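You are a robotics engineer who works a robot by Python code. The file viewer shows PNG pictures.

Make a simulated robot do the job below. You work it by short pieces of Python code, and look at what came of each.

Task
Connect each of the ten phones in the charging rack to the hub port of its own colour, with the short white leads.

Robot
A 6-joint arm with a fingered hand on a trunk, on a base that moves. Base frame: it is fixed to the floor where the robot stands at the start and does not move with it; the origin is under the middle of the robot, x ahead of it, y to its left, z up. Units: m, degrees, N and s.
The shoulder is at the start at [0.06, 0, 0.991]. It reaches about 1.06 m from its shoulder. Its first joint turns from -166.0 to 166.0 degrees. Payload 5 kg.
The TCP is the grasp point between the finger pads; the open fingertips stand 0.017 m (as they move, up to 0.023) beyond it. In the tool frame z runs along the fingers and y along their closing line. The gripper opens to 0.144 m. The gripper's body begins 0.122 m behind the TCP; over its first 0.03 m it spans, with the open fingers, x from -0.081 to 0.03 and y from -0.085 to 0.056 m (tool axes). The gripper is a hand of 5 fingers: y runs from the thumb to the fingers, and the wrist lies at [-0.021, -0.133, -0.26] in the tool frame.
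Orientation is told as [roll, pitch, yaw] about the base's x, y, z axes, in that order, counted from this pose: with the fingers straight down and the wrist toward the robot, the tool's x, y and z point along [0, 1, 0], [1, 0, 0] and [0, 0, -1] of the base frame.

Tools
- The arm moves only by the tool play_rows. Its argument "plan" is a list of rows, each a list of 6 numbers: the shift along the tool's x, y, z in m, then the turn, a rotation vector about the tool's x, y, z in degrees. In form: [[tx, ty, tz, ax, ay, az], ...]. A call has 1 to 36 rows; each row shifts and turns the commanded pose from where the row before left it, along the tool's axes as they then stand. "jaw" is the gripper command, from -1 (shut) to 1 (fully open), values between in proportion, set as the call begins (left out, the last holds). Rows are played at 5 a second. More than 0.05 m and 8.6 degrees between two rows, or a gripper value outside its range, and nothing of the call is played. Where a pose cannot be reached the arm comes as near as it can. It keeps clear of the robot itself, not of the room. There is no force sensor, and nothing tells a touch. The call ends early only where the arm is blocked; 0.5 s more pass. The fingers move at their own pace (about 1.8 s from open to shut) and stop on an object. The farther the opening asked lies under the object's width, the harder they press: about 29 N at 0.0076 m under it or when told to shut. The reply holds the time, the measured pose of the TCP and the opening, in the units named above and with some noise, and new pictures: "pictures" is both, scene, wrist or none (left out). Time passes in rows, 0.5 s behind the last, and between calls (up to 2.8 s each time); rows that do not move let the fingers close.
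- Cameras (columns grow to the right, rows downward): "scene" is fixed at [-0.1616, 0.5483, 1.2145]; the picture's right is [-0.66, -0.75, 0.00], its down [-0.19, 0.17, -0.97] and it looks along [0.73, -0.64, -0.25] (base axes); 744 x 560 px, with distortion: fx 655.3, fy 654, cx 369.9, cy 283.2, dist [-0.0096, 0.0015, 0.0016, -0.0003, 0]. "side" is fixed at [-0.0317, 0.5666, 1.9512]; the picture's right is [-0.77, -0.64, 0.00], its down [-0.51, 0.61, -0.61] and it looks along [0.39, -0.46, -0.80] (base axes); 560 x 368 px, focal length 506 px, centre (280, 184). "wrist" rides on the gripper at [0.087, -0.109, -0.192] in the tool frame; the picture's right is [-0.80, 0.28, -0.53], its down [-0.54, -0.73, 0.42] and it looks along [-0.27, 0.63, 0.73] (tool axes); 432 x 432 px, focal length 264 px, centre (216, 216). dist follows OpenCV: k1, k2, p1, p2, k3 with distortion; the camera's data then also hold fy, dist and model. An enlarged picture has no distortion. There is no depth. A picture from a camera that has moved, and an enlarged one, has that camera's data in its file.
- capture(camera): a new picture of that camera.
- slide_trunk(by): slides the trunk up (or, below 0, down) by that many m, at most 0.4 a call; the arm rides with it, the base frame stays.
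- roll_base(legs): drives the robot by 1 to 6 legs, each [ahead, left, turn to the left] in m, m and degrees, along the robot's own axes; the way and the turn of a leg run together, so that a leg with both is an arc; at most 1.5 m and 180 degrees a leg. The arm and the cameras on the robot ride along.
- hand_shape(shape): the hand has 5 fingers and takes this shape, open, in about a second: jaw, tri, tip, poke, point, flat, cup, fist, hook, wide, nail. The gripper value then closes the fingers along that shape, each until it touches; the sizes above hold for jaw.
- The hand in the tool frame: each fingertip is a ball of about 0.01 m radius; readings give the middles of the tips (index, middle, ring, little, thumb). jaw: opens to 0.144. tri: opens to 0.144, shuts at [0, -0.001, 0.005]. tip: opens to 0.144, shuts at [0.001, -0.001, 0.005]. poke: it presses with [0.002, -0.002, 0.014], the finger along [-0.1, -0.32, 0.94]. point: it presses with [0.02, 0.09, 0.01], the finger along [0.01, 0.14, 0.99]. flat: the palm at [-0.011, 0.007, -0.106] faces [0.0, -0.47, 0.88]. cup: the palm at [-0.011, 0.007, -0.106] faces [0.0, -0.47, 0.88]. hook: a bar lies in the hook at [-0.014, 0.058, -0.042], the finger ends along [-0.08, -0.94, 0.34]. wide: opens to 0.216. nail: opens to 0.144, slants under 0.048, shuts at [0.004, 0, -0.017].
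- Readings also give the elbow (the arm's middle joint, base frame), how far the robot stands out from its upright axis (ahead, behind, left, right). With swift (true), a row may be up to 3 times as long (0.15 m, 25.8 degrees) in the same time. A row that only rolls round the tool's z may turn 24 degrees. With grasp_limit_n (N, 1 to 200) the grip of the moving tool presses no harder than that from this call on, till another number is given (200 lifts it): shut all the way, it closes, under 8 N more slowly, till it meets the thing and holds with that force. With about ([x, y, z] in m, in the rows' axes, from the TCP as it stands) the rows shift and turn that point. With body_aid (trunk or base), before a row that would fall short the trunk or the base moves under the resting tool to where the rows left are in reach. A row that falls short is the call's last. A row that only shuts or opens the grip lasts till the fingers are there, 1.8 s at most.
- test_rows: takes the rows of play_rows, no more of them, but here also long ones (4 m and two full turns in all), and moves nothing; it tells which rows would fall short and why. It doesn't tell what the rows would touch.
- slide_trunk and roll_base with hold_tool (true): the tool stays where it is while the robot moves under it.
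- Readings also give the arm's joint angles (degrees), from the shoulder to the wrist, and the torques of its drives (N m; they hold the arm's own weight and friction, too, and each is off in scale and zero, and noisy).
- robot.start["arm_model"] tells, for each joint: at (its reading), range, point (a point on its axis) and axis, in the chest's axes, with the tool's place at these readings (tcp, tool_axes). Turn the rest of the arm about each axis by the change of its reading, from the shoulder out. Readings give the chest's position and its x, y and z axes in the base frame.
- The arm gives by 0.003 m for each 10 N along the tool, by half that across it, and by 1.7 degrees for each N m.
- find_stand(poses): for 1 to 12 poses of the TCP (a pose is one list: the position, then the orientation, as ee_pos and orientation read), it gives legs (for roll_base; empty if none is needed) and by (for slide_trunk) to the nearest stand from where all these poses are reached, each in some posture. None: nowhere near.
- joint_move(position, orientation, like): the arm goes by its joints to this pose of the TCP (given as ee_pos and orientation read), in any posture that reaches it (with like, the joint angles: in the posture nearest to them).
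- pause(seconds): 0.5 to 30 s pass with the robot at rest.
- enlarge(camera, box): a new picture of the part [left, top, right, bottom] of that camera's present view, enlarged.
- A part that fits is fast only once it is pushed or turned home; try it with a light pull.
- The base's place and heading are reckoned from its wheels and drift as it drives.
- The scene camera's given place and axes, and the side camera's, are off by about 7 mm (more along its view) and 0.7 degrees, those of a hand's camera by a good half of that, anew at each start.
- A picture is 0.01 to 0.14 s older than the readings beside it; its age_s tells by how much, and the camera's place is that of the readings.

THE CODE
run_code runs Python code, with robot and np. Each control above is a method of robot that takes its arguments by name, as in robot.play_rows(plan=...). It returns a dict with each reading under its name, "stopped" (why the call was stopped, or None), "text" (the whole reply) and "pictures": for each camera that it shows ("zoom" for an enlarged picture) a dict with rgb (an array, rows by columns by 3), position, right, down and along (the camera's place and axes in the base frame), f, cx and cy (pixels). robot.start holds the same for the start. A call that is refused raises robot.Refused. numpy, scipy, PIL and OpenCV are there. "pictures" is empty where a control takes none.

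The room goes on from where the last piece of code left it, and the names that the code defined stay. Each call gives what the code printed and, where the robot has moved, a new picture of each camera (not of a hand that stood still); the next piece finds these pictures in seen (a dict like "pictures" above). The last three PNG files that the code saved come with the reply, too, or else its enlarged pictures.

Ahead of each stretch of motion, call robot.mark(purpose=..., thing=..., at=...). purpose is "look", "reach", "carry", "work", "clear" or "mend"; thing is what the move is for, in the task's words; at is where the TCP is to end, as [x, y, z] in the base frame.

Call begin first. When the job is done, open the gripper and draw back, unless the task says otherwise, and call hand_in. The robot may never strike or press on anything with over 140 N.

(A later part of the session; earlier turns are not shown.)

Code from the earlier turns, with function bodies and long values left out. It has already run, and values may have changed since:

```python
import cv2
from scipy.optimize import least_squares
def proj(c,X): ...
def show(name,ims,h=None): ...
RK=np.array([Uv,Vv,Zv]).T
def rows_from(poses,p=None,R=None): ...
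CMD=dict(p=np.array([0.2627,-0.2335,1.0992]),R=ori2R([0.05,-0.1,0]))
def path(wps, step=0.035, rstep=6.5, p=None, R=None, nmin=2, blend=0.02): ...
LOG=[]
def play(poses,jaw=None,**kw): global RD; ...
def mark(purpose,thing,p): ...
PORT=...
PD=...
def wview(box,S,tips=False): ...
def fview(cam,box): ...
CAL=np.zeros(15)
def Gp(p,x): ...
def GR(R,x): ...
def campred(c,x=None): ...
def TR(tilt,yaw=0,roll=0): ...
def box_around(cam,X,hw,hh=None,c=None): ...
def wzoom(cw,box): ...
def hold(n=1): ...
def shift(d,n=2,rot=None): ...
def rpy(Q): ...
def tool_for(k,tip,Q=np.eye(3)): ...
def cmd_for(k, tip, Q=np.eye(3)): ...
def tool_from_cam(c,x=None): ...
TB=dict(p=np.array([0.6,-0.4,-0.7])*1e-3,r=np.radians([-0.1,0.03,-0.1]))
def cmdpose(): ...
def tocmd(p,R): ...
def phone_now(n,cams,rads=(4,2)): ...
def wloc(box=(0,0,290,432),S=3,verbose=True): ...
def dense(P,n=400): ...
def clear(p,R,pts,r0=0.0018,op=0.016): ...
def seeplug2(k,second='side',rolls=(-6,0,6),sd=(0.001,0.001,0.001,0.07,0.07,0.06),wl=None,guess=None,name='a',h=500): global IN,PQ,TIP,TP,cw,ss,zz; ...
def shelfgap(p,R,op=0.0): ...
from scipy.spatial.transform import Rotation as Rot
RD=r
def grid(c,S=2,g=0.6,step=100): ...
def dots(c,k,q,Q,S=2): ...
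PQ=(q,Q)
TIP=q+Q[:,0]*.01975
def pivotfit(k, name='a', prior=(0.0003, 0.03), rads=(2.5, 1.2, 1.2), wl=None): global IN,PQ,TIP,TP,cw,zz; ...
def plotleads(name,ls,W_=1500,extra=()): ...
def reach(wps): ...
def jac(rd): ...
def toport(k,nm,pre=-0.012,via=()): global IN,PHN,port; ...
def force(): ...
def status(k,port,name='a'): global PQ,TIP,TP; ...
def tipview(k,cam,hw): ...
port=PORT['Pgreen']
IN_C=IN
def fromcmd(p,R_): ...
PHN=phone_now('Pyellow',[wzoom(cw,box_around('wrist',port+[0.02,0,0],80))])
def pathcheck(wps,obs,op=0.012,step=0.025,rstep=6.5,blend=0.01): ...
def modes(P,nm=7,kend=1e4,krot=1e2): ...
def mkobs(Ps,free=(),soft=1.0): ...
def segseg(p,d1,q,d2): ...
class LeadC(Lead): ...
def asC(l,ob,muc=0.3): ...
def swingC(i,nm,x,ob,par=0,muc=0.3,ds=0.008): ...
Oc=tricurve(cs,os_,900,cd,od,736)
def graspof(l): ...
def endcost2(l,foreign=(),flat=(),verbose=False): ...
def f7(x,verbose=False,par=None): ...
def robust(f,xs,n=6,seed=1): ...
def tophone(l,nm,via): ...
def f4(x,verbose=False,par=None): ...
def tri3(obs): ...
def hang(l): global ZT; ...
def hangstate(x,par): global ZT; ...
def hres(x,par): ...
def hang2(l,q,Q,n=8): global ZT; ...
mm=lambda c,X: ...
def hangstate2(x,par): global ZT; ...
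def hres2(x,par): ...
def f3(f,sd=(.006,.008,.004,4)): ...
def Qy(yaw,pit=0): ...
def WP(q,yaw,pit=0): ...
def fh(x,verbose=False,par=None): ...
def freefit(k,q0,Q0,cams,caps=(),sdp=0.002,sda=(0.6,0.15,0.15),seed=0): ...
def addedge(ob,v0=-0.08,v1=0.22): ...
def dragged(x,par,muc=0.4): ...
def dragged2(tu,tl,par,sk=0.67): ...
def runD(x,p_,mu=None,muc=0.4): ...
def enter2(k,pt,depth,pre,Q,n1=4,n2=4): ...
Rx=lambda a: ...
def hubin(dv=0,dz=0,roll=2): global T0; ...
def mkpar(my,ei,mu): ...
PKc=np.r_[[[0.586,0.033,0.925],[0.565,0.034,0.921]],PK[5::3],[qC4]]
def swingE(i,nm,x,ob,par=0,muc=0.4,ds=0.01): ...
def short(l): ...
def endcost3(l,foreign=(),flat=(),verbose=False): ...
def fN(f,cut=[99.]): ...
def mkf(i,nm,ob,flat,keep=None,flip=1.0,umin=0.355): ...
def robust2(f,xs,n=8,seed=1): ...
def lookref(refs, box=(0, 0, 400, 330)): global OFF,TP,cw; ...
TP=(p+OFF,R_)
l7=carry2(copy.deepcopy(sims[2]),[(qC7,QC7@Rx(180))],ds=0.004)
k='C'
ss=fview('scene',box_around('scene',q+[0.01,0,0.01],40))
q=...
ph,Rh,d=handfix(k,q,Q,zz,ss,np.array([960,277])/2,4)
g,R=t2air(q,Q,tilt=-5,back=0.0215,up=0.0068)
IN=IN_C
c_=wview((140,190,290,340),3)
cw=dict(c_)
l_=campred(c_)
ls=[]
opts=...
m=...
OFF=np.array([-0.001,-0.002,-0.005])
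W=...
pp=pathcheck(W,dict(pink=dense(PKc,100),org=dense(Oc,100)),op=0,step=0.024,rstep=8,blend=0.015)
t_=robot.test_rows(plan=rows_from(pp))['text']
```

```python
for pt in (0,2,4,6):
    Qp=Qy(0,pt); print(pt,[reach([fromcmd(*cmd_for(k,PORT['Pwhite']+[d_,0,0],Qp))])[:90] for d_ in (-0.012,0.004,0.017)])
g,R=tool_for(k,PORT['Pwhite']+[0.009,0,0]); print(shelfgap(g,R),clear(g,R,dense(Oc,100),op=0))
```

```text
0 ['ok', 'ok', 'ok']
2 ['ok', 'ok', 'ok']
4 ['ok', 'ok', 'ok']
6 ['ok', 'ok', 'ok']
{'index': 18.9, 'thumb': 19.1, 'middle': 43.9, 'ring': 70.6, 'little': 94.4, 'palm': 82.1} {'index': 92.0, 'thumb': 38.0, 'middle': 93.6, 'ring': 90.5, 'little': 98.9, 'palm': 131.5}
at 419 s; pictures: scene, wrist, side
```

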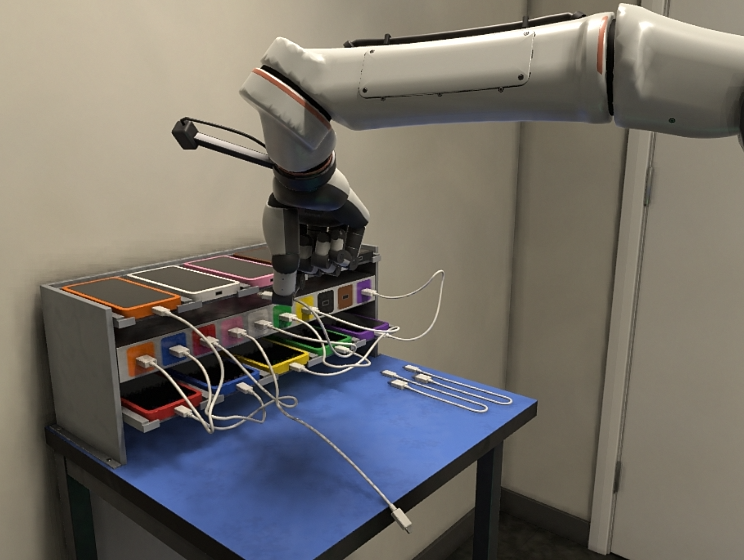

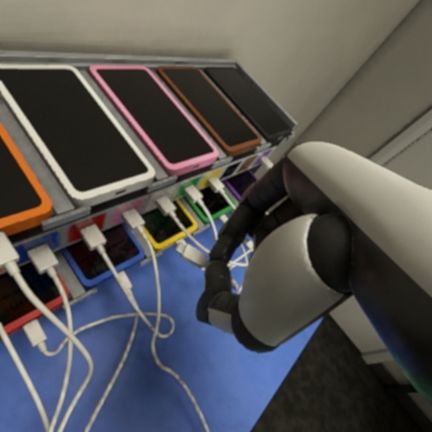

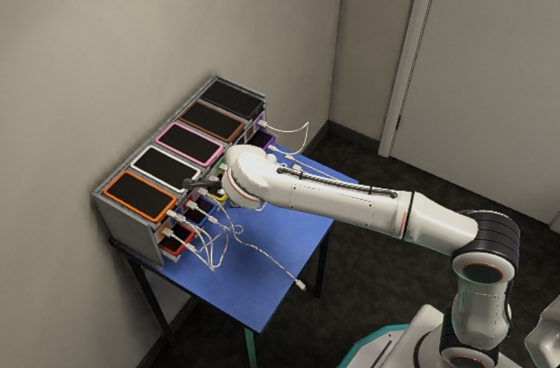

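```python
toport(k,'Pwhite',pre=-0.012)
im,c=tipview(k,'scene',10); show('b',[im],600)
```

```text
t 420.6 stop None cmd [557.   60.5 984. ] open 0.0 tips [  5.5   6.7 -15.6   3.5 -10.6 -17.3] tq [1.52, -32.29, 0.2, -16.8, -2.24, -1.38, 0.01] chz 0.8711
loc inliers 94 d [-2.2 -1.1  1.5]
slide -0.10 side 0.15 pivot 0.4 roll 7.8 n 57 med 0.21 n dir [ 0.   -0.88  0.48] tip [596.44  58.25 988.56] [ 8.2 -0.4 -0.2] tool-cmd [-3.11 -2.39 -2.59]
phone (wrist) [-0.    0.02  0.03]
tip-port [-11.29  -0.1    2.54] in hand [25.12 -0.69 -7.11] [  6.6 -15.5   0.5] [-23.2, 41.6, 0.0, 34.2, -93.7, 144.0, 37.4]
at 421 s; pictures: scene, wrist, side, a.png, b.png
```

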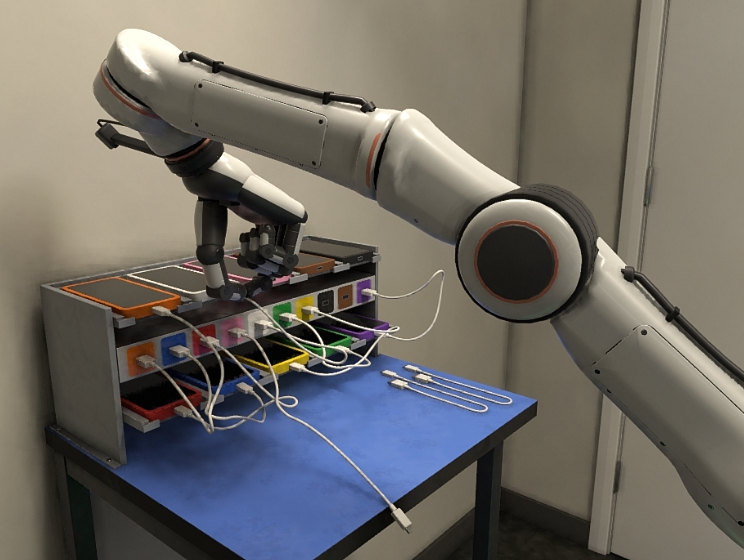

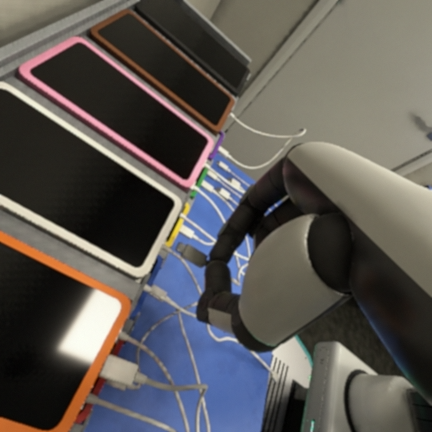

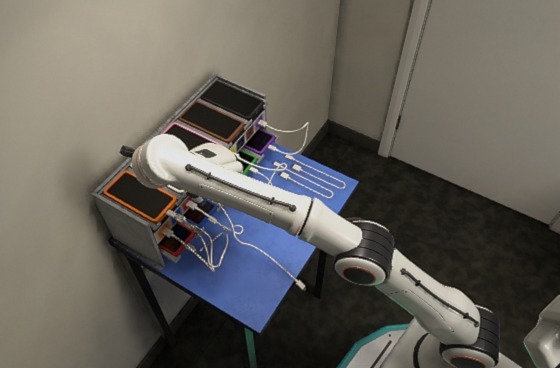

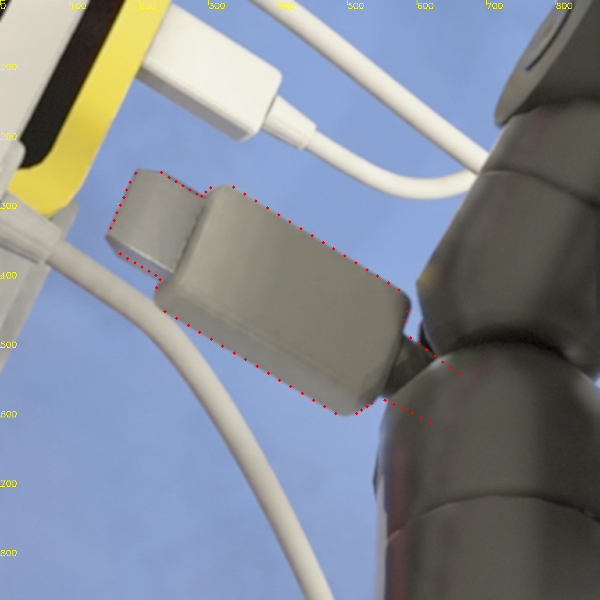

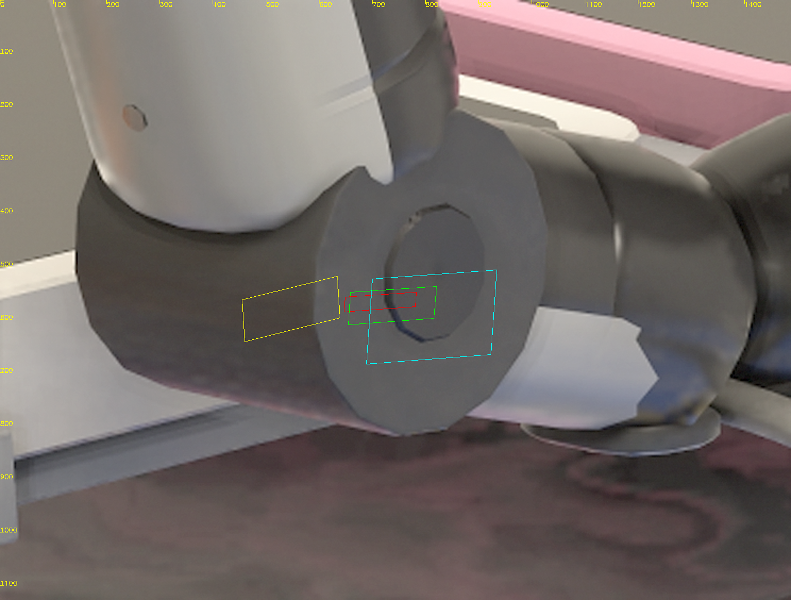

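```python
import inspect
IN_=pivotfit(k,rads=(5,2,1.2),prior=(0.0003,0.08))
print(np.round((TIP-port)*1e3,2), IN_[0]*1e3, rpy(TR(15)@IN_[1]))
z1=wzoom(cw,box_around('wrist',port+[-0.008,0,0],45))
z2=fview('side',box_around('side',port+[-0.008,0,0],22))
z3=fview('scene',box_around('scene',port+[-0.008,0,0],45))
from PIL import Image
def cat(cs,name,h=560):
    ims=[Image.fromarray(np.asarray(c['rgb'] if isinstance(c,dict) else c).astype('uint8')) for c in cs]
    ims=[i.resize((int(i.width*h/i.height),h)) for i in ims]
    W=sum(i.width for i in ims); o=Image.new('RGB',(W,h)); x=0
    for i in ims: o.paste(i,(x,0)); x+=i.width
    o.save(name+'.png')
print(z1.keys())
```

```text
loc inliers 93 d [-2.1 -1.1  1.5]
slide -0.02 side 0.01 pivot -0.0 roll 0.1 n 59 med 0.22 n dir [-0.01 -0.88  0.48] tip [596.43  58.24 988.55] [ 8.4 -0.4 -0.2] tool-cmd [-3.11 -2.4  -2.61]
[-11.31  -0.11   2.53] [25.1062 -0.6802 -7.1123] [  6.7 -15.5   0.5]
dict_keys(['R', 'p', 'f', 'cx', 'cy', 'rgb', 'p0', 'R0', 'rd', 'red'])
at 421 s; pictures: a.png
```

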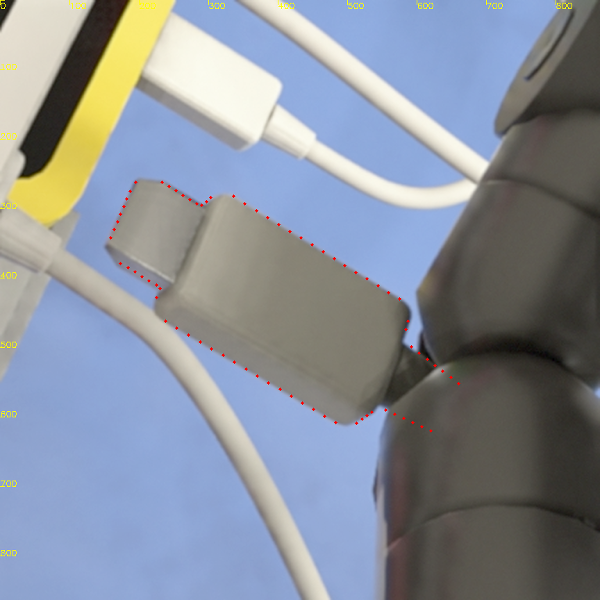

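```python
w=wview((0,0,432,432),2)
pp=proj(cw,np.array([port,TIP]));print(pp)
show('b',[z1,z2,z3],560)
show('c',[w],864)
show('d',[fview('scene',(250,60,744,460))],800)
```

```text
[[492.3543 718.6229]
 [531.0091 736.2101]]
at 421 s; pictures: c.png, d.png
```

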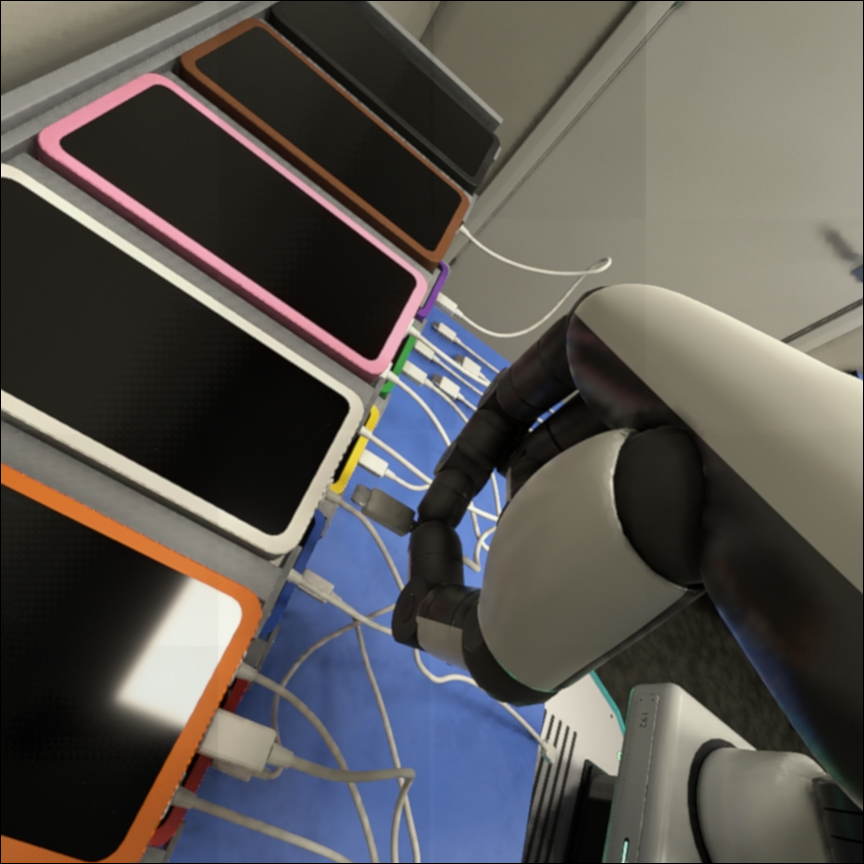

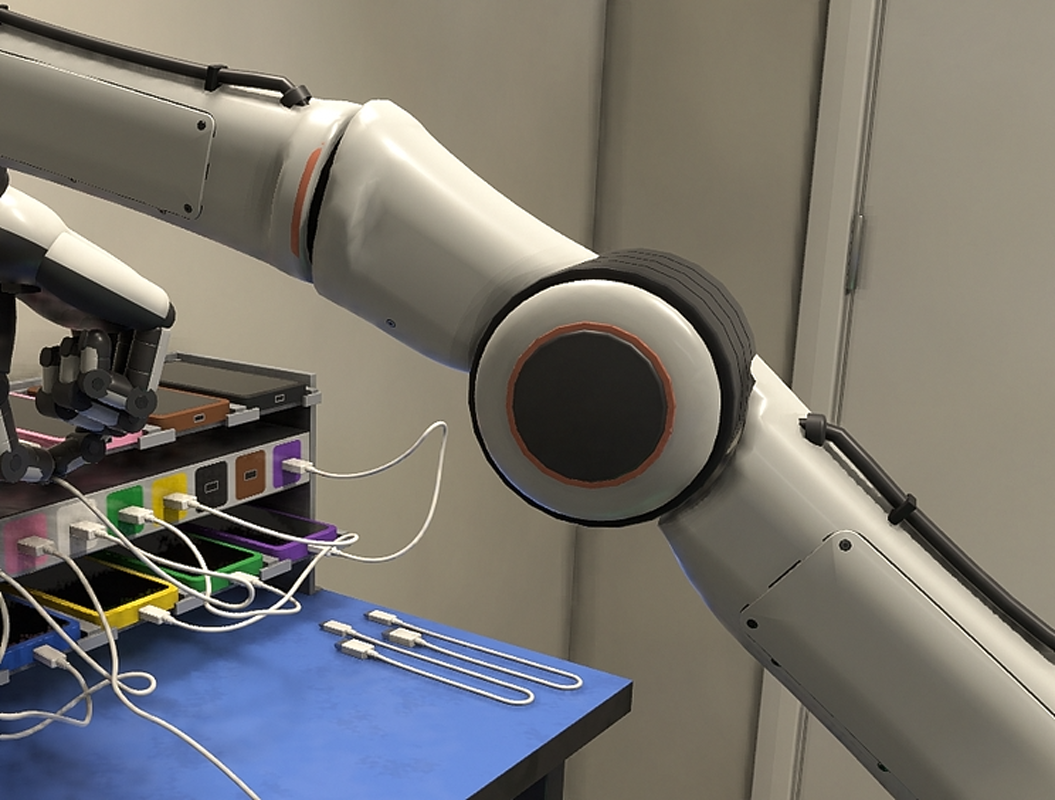

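```python
show('b',[dots(z2,k,*PQ)],700)
show('c',[dots(z3,k,*PQ)],700)
print(proj(z2,np.array([port,TIP])),proj(z3,np.array([port,TIP])), z2['rgb'].shape, z3['rgb'].shape)
```

```text
[[258.8117 180.2694]
 [305.5563 197.0975]] [[344.886  286.0743]
 [389.2748 282.8314]] (368, 560, 3) (564, 744, 3)
at 421 s; pictures: b.png, c.png
```

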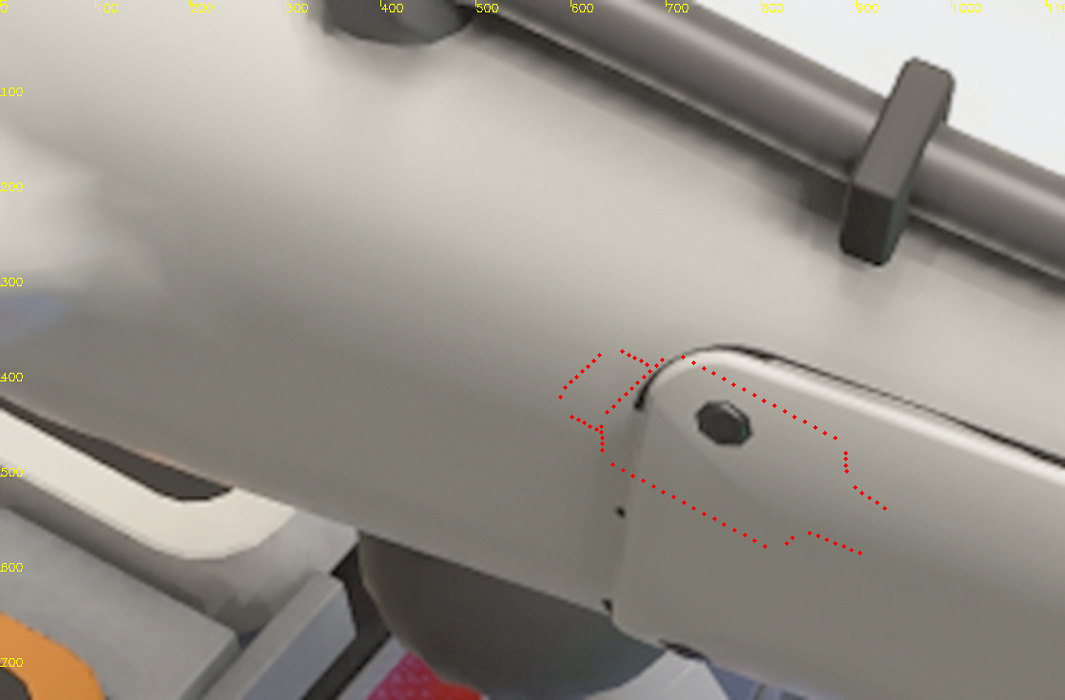

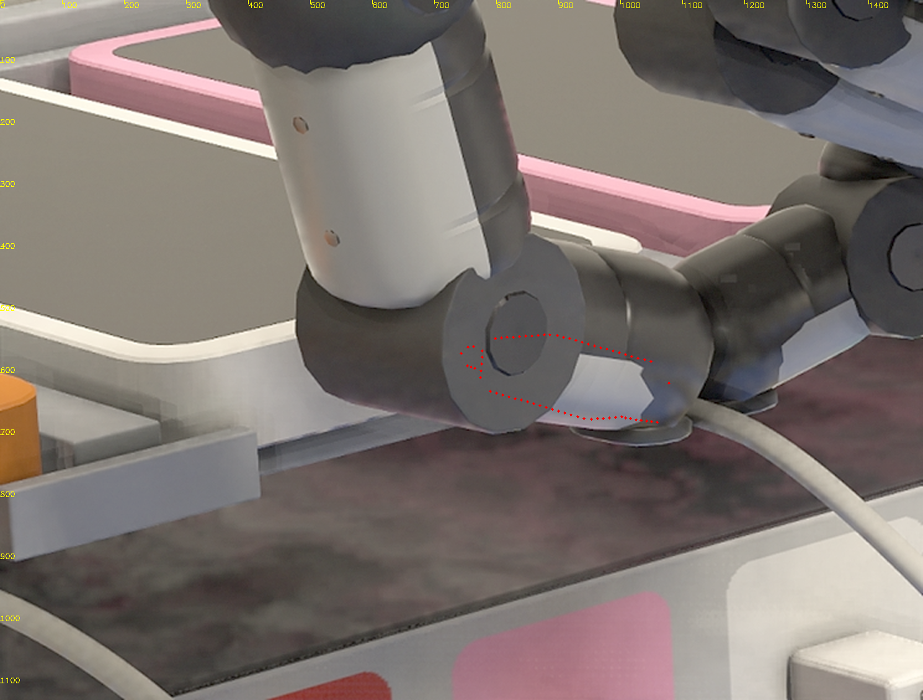

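```python
print(RD['ee_pos'], CMD['p'], np.array(RD['ee_pos'])-CMD['p'])
for box in [(0,0,290,432),(0,0,380,330),(0,100,260,432)]:
    c=wloc(box); p,R=tool_from_cam(c); print(box,np.round((p-cmdpose()[0])*1e3,2), np.round((p+R@(IN[0]+IN[1][:,0]*(PD['C']['l']+PD['C']['ml']))-port)*1e3,2))
print(PD)
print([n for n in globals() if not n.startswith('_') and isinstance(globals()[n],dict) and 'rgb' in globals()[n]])
```

```text
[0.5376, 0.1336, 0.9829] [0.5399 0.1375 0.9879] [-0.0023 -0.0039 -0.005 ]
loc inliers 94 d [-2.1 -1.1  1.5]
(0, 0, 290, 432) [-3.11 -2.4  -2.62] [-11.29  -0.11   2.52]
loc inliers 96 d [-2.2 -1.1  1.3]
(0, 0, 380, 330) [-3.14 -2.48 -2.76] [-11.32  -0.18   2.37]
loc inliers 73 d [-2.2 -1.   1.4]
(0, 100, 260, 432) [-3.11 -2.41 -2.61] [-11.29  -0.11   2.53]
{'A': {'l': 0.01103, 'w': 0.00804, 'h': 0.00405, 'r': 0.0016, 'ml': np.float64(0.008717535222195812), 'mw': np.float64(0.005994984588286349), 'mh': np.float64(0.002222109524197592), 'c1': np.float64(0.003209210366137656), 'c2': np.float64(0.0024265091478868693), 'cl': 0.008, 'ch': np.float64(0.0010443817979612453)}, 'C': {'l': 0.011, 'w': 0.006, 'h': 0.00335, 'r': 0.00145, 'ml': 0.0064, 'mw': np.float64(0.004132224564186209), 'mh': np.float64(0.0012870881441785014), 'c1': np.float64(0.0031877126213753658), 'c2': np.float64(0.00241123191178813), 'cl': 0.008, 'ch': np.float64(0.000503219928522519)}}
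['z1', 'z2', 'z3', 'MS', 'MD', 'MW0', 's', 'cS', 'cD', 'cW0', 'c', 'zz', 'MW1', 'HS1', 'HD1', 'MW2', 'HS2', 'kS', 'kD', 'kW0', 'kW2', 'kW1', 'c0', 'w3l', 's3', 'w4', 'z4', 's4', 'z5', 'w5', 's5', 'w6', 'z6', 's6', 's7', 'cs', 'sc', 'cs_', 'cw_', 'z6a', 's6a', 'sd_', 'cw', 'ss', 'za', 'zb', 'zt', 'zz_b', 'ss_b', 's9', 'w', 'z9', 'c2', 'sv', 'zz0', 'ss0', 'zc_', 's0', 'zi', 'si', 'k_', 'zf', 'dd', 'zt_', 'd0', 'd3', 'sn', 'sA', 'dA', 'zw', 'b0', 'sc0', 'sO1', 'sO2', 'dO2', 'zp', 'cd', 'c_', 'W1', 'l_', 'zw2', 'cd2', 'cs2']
at 421 s; pictures: 3577_zoom.png, 3578_zoom.png, 3579_zoom.png
```

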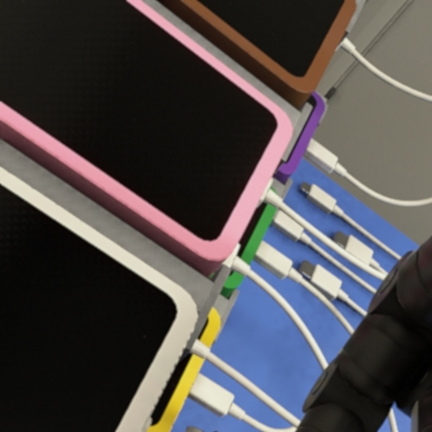

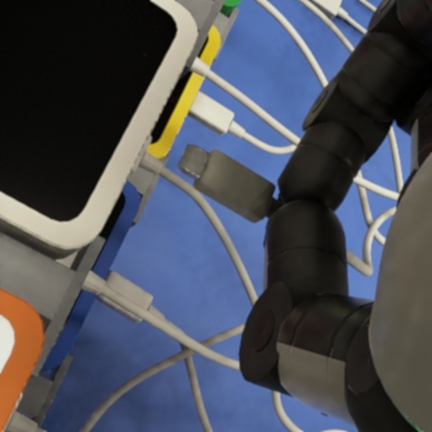

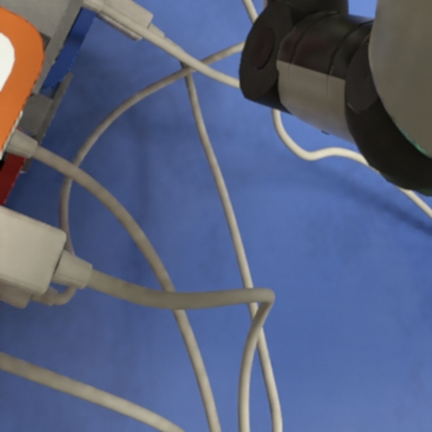

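```python
show('b',[grid(ss)],700)
```

```text
at 421 s; pictures: b.png
```

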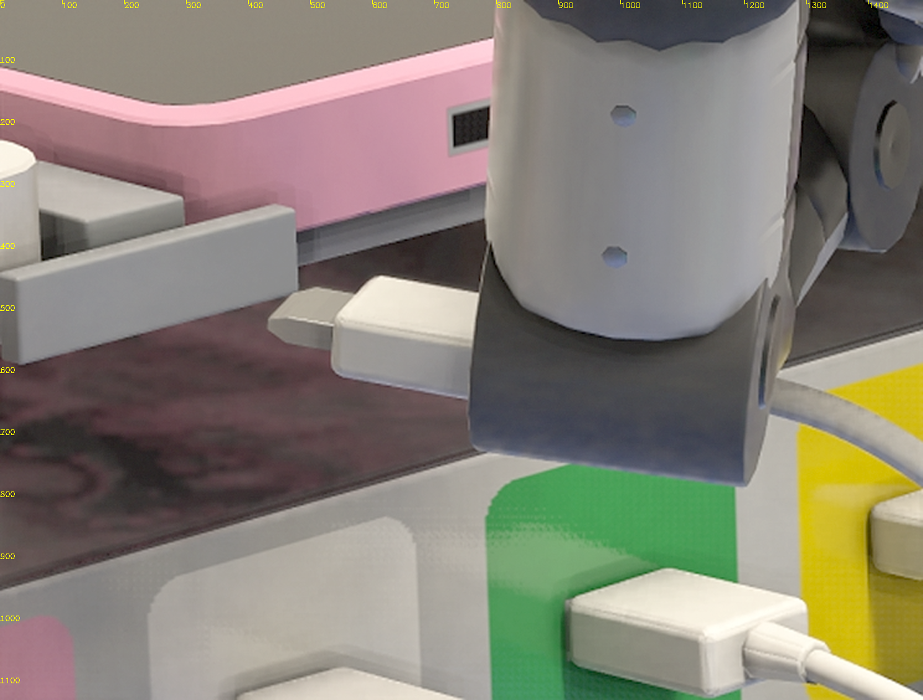

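```python
def cmdpose_of(C): return Gp(C['p']@RK,CAL)+TB['p'], Rot.from_rotvec(TB['r']).as_matrix()@GR(RK.T@C['R'],CAL)
for C_,r_ in LOG[-4:]:
    print(np.round(cmdpose_of(C_)[0]*1e3,1), np.round((np.array(r_['ee_pos'])-C_['p'])*1e3,1), r_['orientation'], r_['joint angles'])
for n in ['cw_','c_','W1','zw2','zw','zz0','zi','cd2','w']:
    c=globals()[n]
    try: print(n,np.round(tool_from_cam(c)[0]*1e3,1))
    except Exception as e: print(n,e)
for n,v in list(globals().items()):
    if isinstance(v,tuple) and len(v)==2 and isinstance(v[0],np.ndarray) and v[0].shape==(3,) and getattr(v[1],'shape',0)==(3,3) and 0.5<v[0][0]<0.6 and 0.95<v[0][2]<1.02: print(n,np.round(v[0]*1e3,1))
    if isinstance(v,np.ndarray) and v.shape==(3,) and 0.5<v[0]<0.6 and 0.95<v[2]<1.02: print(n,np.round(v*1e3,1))
```

```text
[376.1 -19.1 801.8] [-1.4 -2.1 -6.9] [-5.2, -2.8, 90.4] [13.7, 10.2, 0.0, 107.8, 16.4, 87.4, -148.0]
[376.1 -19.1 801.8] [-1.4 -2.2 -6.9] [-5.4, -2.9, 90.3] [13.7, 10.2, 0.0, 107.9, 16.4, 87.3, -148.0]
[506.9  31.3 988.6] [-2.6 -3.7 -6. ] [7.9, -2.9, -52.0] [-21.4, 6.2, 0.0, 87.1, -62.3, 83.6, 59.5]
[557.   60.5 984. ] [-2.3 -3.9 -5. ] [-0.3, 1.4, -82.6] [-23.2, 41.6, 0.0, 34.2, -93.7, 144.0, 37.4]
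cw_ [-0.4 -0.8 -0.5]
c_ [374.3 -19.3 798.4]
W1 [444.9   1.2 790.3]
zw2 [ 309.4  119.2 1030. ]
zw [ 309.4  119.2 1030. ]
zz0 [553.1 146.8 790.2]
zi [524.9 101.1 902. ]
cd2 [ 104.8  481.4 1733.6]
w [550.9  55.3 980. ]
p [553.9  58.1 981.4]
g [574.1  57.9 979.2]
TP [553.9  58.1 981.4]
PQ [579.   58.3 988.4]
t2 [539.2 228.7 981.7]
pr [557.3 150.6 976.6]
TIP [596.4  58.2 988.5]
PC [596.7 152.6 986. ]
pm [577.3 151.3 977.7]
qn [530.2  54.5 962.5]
at 421 s; pictures: none, as the robot has not moved
```

```python
def blobc(c,uv,r=9):
    im=c['rgb'].astype(float); x,y=int(uv[0]),int(uv[1]); pa=im[y-r-6:y+r+7,x-r-6:x+r+7]
    g=pa.mean(2); bg=np.median(np.r_[g[0],g[-1],g[:,0],g[:,-1]])
    return pa
a1=[np.array(u)/2 for u in [(1003,185),(990,413)]]; a2=[np.array(u)/2 for u in [(487,203),(535,386)]]
ims=[cv2.resize(blobc(c,u).astype('uint8'),None,fx=10,fy=10,interpolation=cv2.INTER_CUBIC) for c,U in ((ss,a1),(z3,a2)) for u in U]
for i in ims: cv2.drawMarker(i,(155,155),(255,0,0),cv2.MARKER_CROSS,20,1)
Image.fromarray(np.hstack(ims)).save('b.png')
pv,Rv=cmdpose_of(LOG[-2][0]); pn,Rn=TP; pc,Rc_=cmdpose()
print(np.degrees(Rot.from_matrix(Rn@Rc_.T).as_rotvec()))
for off in [(-3,-2.4),(-2,-2.4),(-3,-1.4),(-4,-3.4)]:
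  for Rvv in (Rv,Rn@Rc_.T@Rv):
    pvv=pv+np.r_[off,-4.95]*1e-3
    f=lambda x:np.concatenate([np.r_[proj(ss,pvv+Rvv@x[3*i:3*i+3])-a1[i],proj(z3,pn+[0,0,x[6]]+Rn@x[3*i:3*i+3])-a2[i]] for i in range(2)])
    s_=least_squares(f,np.r_[0,-.06,-.03,0,-.06,-.02,0],x_scale=1e-3); print(off,np.round(s_.x*1e3,2),np.round(s_.fun,1))
```

```text
[ 0.5561 -0.9086  0.4552]
(-3, -2.4) [ -5.77 -60.88 -53.14  -4.83 -56.75 -39.04  -0.25] [ 0.  -0.1 -0.   0.1 -0.   0.1  0.  -0.1]
(-3, -2.4) [ -3.97 -59.61 -52.67  -3.41 -55.73 -38.63  -0.24] [ 0.  -0.1 -0.   0.1 -0.   0.1  0.  -0.1]
(-2, -2.4) [ -6.66 -61.51 -53.32  -5.73 -57.38 -39.23  -0.18] [ 0.  -0.1 -0.   0.1 -0.   0.1  0.  -0.1]
(-2, -2.4) [ -4.85 -60.23 -52.85  -4.29 -56.36 -38.83  -0.19] [ 0.  -0.1 -0.   0.1 -0.   0.1  0.  -0.1]
(-3, -1.4) [ -6.71 -61.55 -53.71  -5.77 -57.42 -39.63  -0.57] [ 0.  -0.1 -0.   0.1 -0.   0.1  0.  -0.1]
(-3, -1.4) [ -4.89 -60.27 -53.24  -4.32 -56.39 -39.23  -0.58] [ 0.  -0.1 -0.   0.1 -0.   0.1  0.  -0.1]
(-4, -3.4) [ -3.94 -59.58 -52.4   -3.   -55.43 -38.26   0.02] [ 0.  -0.1 -0.   0.1 -0.   0.1  0.  -0.1]
(-4, -3.4) [ -2.17 -58.33 -51.91  -1.6  -54.44 -37.84   0.05] [ 0.  -0.1 -0.   0.1 -0.   0.1  0.  -0.1]
at 421 s; pictures: b.png
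```

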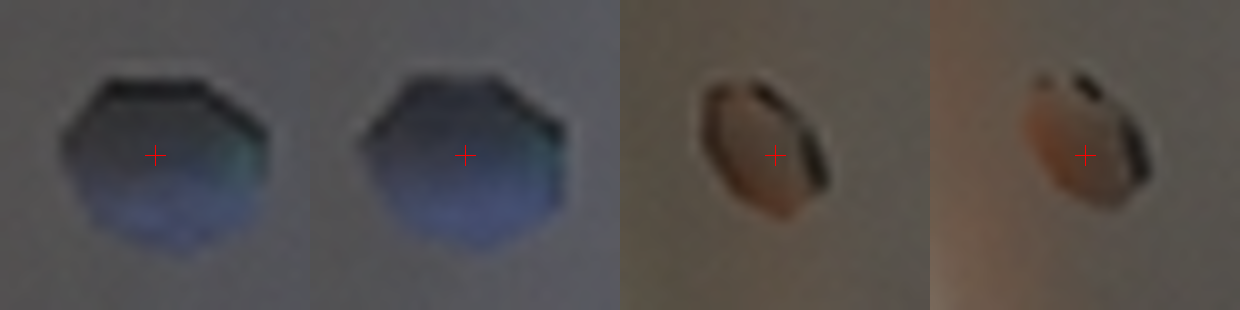

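```python
mark('work','white lead into the white phone',cmd_for(k,port+[0.004,0,0],Rx(3)))
T0=np.array(RD['joint torques'])
play(enter2(k,port+[0,0,-0.0001],0.004,-0.002,Rx(3)))
status(k,port)
```

```text
Traceback (most recent call last):
  File "code386", line 1, in <module>
    mark('work','white lead into the white phone',cmd_for(k,port+[0.004,0,0],Rx(3)))
    ~~~~^^^^^^^^^^^^^^^^^^^^^^^^^^^^^^^^^^^^^^^^^^^^^^^^^^^^^^^^^^^^^^^^^^^^^^^^^^^^
  File "code14", line 15, in mark
    def mark(purpose,thing,p): robot.mark(purpose=purpose,thing=thing,at=[float(round(x,4)) for x in p])
                                                                                ~~~~~^^^^^
TypeError: type numpy.ndarray doesn't define __round__ method
at 421 s; pictures: none, as the robot has not moved
```

```python
mark('work','white lead into the white phone',cmd_for(k,port+[0.004,0,0],Rx(3))[0])
T0=np.array(RD['joint torques'])
play(enter2(k,port+[0,0,-0.0001],0.004,-0.002,Rx(3)))
status(k,port)
```

```text
t 422.5 stop None cmd [572.3  59.9 981.7] open 0.0 tips [  5.5   6.7 -15.6   3.5 -10.6 -17.3] tq [0.86, -34.51, 0.07, -16.04, -2.51, -2.24, 0.33] chz 0.8711
loc inliers 67 d [-1.5 -2.8  0.9]
slide -0.63 side 0.12 pivot 0.5 roll 0.3 n 48 med 0.17 n dir [ 0.   -0.83  0.56] tip [609.71  57.6  984.8 ] [ 2.9  0.1 -0.6] tool-cmd [-4.61 -2.75 -3.62]
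tip-port [ 1.97 -0.75 -1.22] F 9.2
at 423 s; pictures: scene, wrist, side, a.png
```

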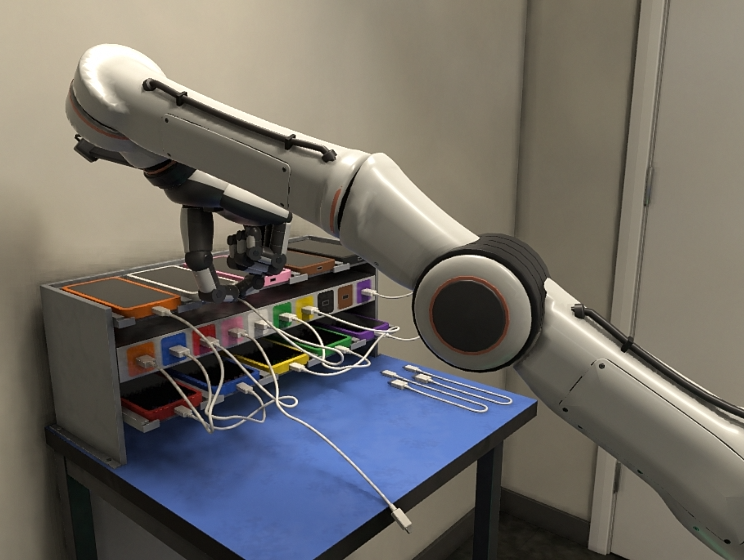

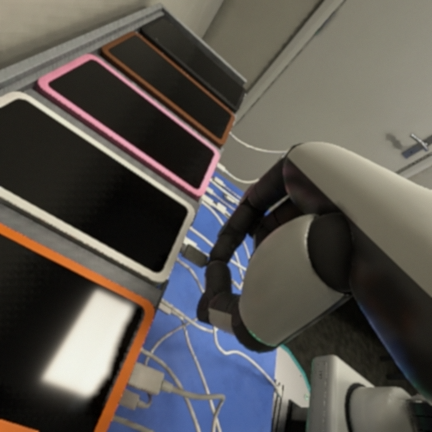

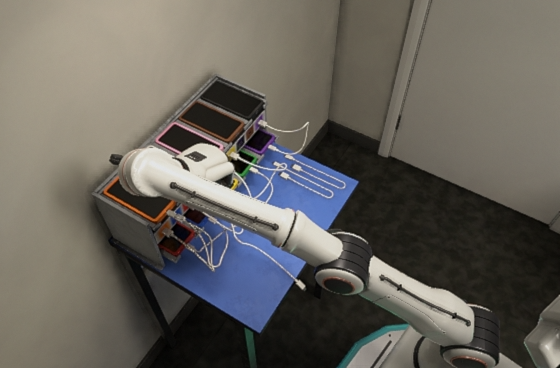

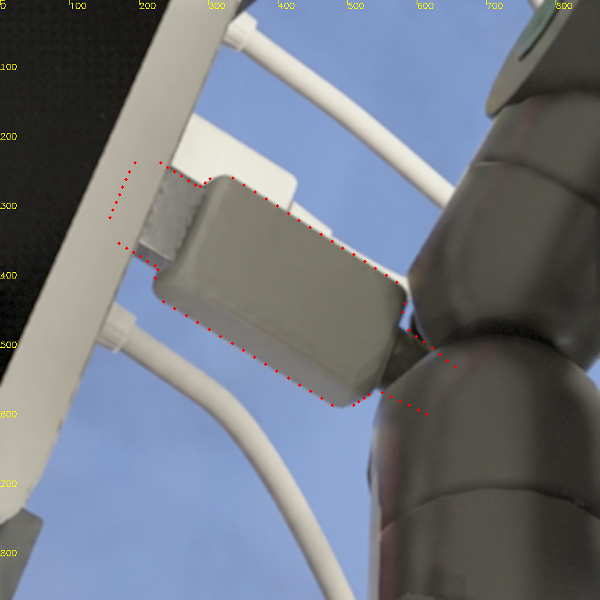

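```python
print('before',np.round(PHN*[1e3,1e3,57.3],2))
ph=phone_now('Pwhite',[wzoom(cw,box_around('wrist',port+[0.02,0,0],80))]); print('phone (wrist)',np.round(ph*[1e3,1e3,57.3],2))
ph=phone_now('Pwhite',[fview('scene',box_around('scene',PORT['Pwhite']+[0.01,0,0],60))]); print('phone (scene)',np.round(ph*[1e3,1e3,57.3],2))
z1=wzoom(cw,box_around('wrist',port+[-0.004,0,0],18))
show('b',[z1],700)
print(np.array(RD['ee_pos'])-CMD['p'],RD['orientation'],RD['joint angles'],jac(RD)[:,0])
```

```text
before [-0.    0.02  0.03]
phone (wrist) [ 0.69 -0.04  0.06]
phone (scene) [ 0.47 -0.13  0.22]
[-0.0025 -0.0035 -0.0059] [-0.8, -4.1, -82.7] [-24.8, 50.9, 0.0, 20.5, -111.1, 156.2, 22.7] [ 0.0425  0.1167  0.     -0.0675 -0.0166 -0.0712  0.0422]
at 423 s; pictures: b.png
```

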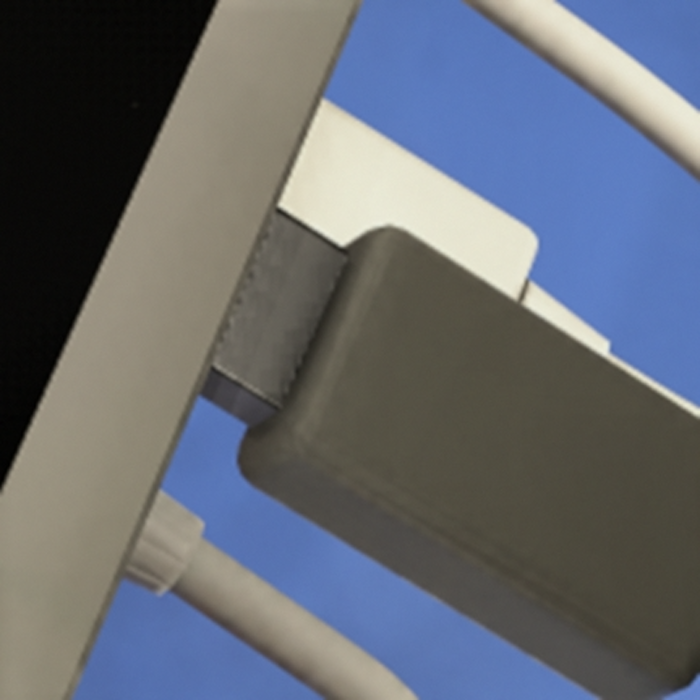

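```python
for d in (0.004,0.008,0.011,0.014):
    print(d,robot.test_rows(plan=rows_from(path([(CMD['p']+RK@np.array([d,0.0005,0.001]),CMD['R'])],nmin=3)))['text'][:300])
print(RD['text'])
```

```text
0.004 every row is in reach
fingertips at the last pose, as now bent (base frame): [[0.563, 0.132, 0.998], [0.544, 0.145, 1.065], [0.52, 0.146, 1.074], [0.503, 0.144, 1.081], [0.558, 0.15, 0.997]]
0.008 would fall short: row 3 (row 3: joint 5 at its end (1 is at the shoulder); short by 0.004 m and 0.0 degrees; the last pose is in reach with the trunk moved by 0.05 m; with body_aid the robot looks for a place from which the rows are in reach)
fingertips at the last pose, as now bent (base frame): [[
0.011 would fall short: row 2 (row 2: joint 5 at its end (1 is at the shoulder); short by 0.005 m and 0.0 degrees; the last pose is in reach with the trunk moved by 0.05 m; with body_aid the robot looks for a place from which the rows are in reach)
fingertips at the last pose, as now bent (base frame): [[
0.014 would fall short: row 2 (row 2: joint 5 at its end (1 is at the shoulder); short by 0.007 m and 0.0 degrees; the last pose is in reach with the trunk moved by 0.05 m; with body_aid the robot looks for a place from which the rows are in reach)
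fingertips at the last pose, as now bent (base frame): [[
clock: 422.5
ee_pos: [0.5526, 0.1355, 0.9797]
orientation: [-0.8, -4.1, -82.7]
opening: 0.0
shape: nail
fingertips: [[0.0055, 0.0067, -0.0156], [-0.0121, -0.0028, -0.0843], [-0.0357, -0.0072, -0.0922], [-0.053, -0.0073, -0.1], [0.0035, -0.0106, -0.0173]]
joint angles: [-24.8, 50.9, 0.0, 20.5, -111.1, 156.2, 22.7]
joint torques: [0.86, -34.51, 0.07, -16.04, -2.51, -2.24, 0.33]
elbow: [0.1752, 0.1242, 1.0629]
joints allow a turn about the tool's z of: [0.0, 0.0]
trunk travel left (down, up): [-0.28, 0.31]
robot x, y, heading: [-0.1603, -0.0016, -0.3]
stands out: [0.801, 0.319, 0.347, 0.319]
chest position: [-0.1592, 0.0004, 0.8711]
chest axes: [[1.0, -0.0007, -0.0011], [0.0007, 1.0, -0.0011], [0.0011, 0.0011, 1.0]]
at 423 s; pictures: scene, wrist, side
```

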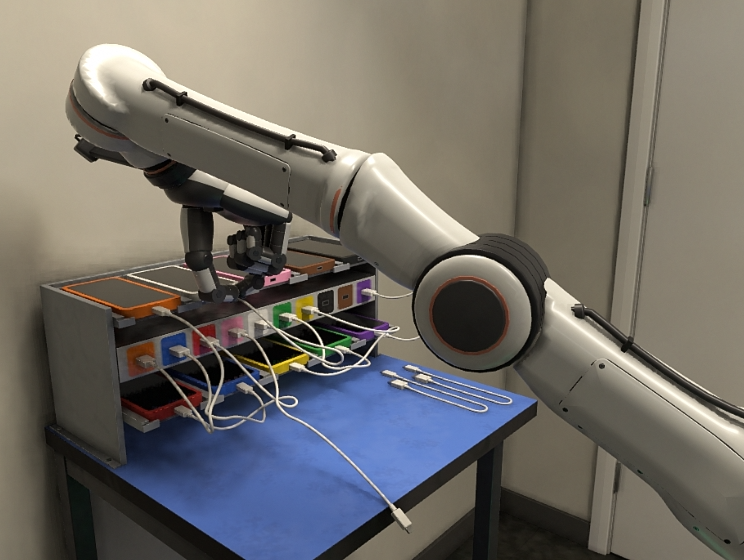

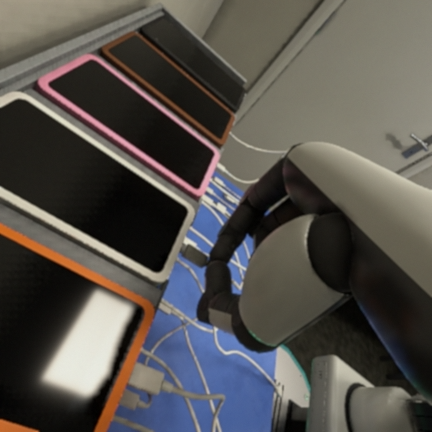

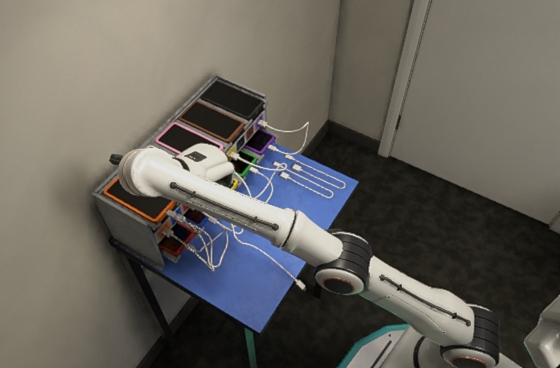

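```python
ps=shift([0.0035,0.0005,0.0010],3,rot=[np.radians(1.0),-np.radians(1.3),0])
print(robot.test_rows(plan=rows_from(ps))['text'][:100])
T1=np.array(RD['joint torques'])
play(ps); status(k,port); print(RD['joint angles'])
ph=phone_now('Pwhite',[wzoom(cw,box_around('wrist',port+[0.02,0,0],80))]); print('phone (wrist)',np.round(ph*[1e3,1e3,57.3],2))
```

```text
every row is in reach
fingertips at the last pose, as now bent (base frame): [[0.562, 0.132, 0.998],
t 423.4 stop None cmd [575.8  60.4 982.7] open 0.0 tips [  5.5   6.7 -15.6   0.8 -10.7 -16.6] tq [0.99, -32.14, 0.38, -16.6, -2.33, -2.49, 0.59] chz 0.8709
loc inliers 64 d [ 1.8 -1.3  1.3]
slide -0.62 side 0.06 pivot -1.7 roll 2.9 n 38 med 0.06 n dir [-0.   -0.84  0.55] tip [613.6   59.42 987.67] [6.6 0.9 1.1] tool-cmd [-4.19 -2.42 -1.25]
tip-port [5.87 1.08 1.65] F 12.1
[-24.5, 50.3, 0.0, 21.0, -107.6, 153.6, 26.0]
phone (wrist) [ 0.7  -0.01  0.19]
at 423 s; pictures: scene, wrist, side, a.png
```

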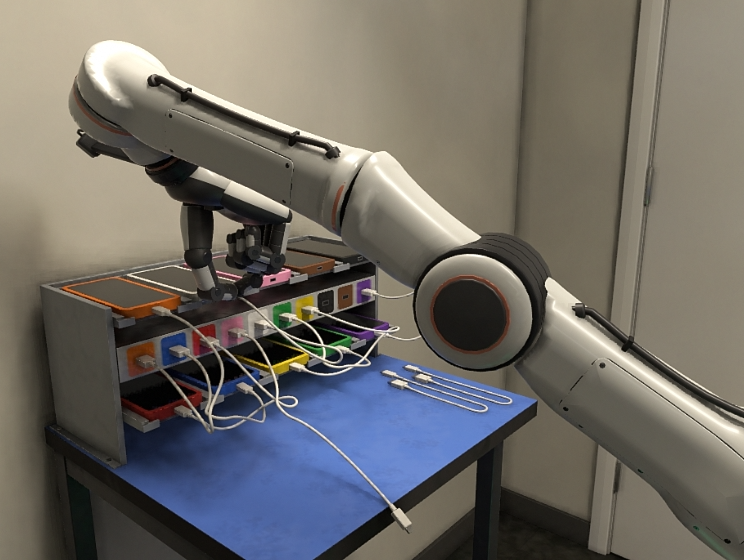

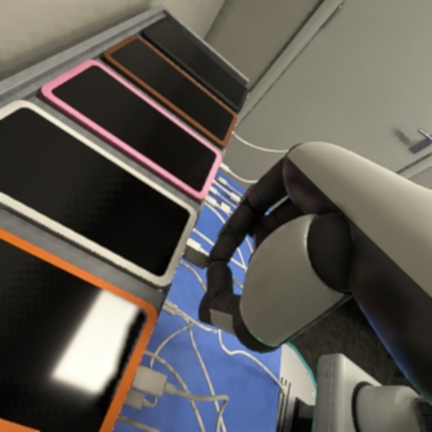

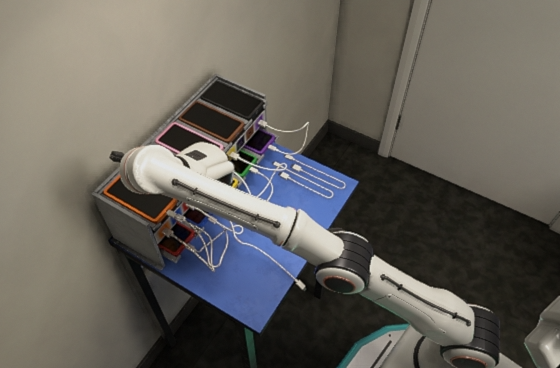

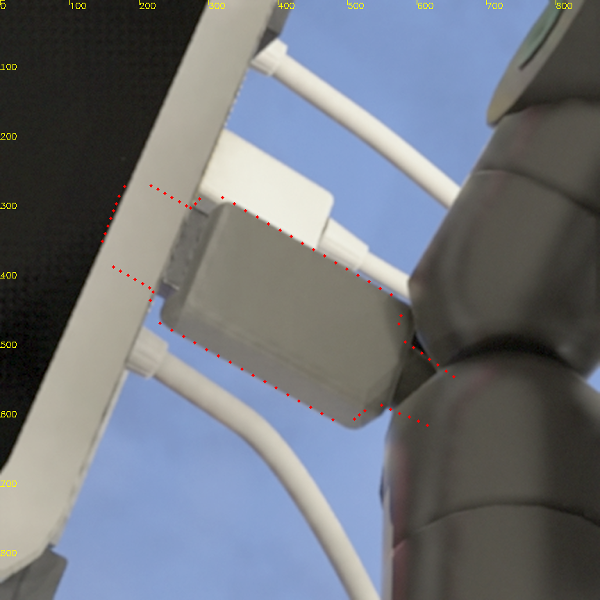

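```python
print(np.array(RD['ee_pos'])-CMD['p'])
ps=shift([0.006,-0.0002,-0.0010],3,rot=[0,-np.radians(1.3),0])
t=robot.test_rows(plan=rows_from(ps))['text'][:100]; print(t)
if t.startswith('every'):
    play(ps); pivotfit(k,rads=(12,5,2,1.2)); print('tip-port',np.round((TIP-port)*1e3,2),force(),RD['joint angles'])
    ph=phone_now('Pwhite',[wzoom(cw,box_around('wrist',port+[0.02,0,0],80))]); print('phone (wrist)',np.round(ph*[1e3,1e3,57.3],2))
```

```text
[-0.0025 -0.0037 -0.0051]
every row is in reach
fingertips at the last pose, as now bent (base frame): [[0.568, 0.132, 0.997],
t 424.4 stop None cmd [581.8  60.2 981.6] open 0.0 tips [  4.9   6.3 -15.7   0.8 -10.7 -16.6] tq [0.82, -31.73, 0.06, -17.03, -2.26, -3.08, 0.65] chz 0.8716
loc inliers 63 d [-0.4 -0.4  1.2]
slide -0.56 side 0.03 pivot -2.9 roll 4.1 n 34 med 0.13 n dir [-0.03 -0.84  0.55] tip [617.71  60.04 988.31] [ 7.8 -0.8  2.2] tool-cmd [-5.87 -2.3  -0.91]
tip-port [9.97 1.7  2.29] 14.9 [-24.5, 48.6, 0.0, 24.2, -102.5, 148.0, 33.0]
phone (wrist) [0.71 0.02 0.03]
at 424 s; pictures: scene, wrist, side, a.png
```

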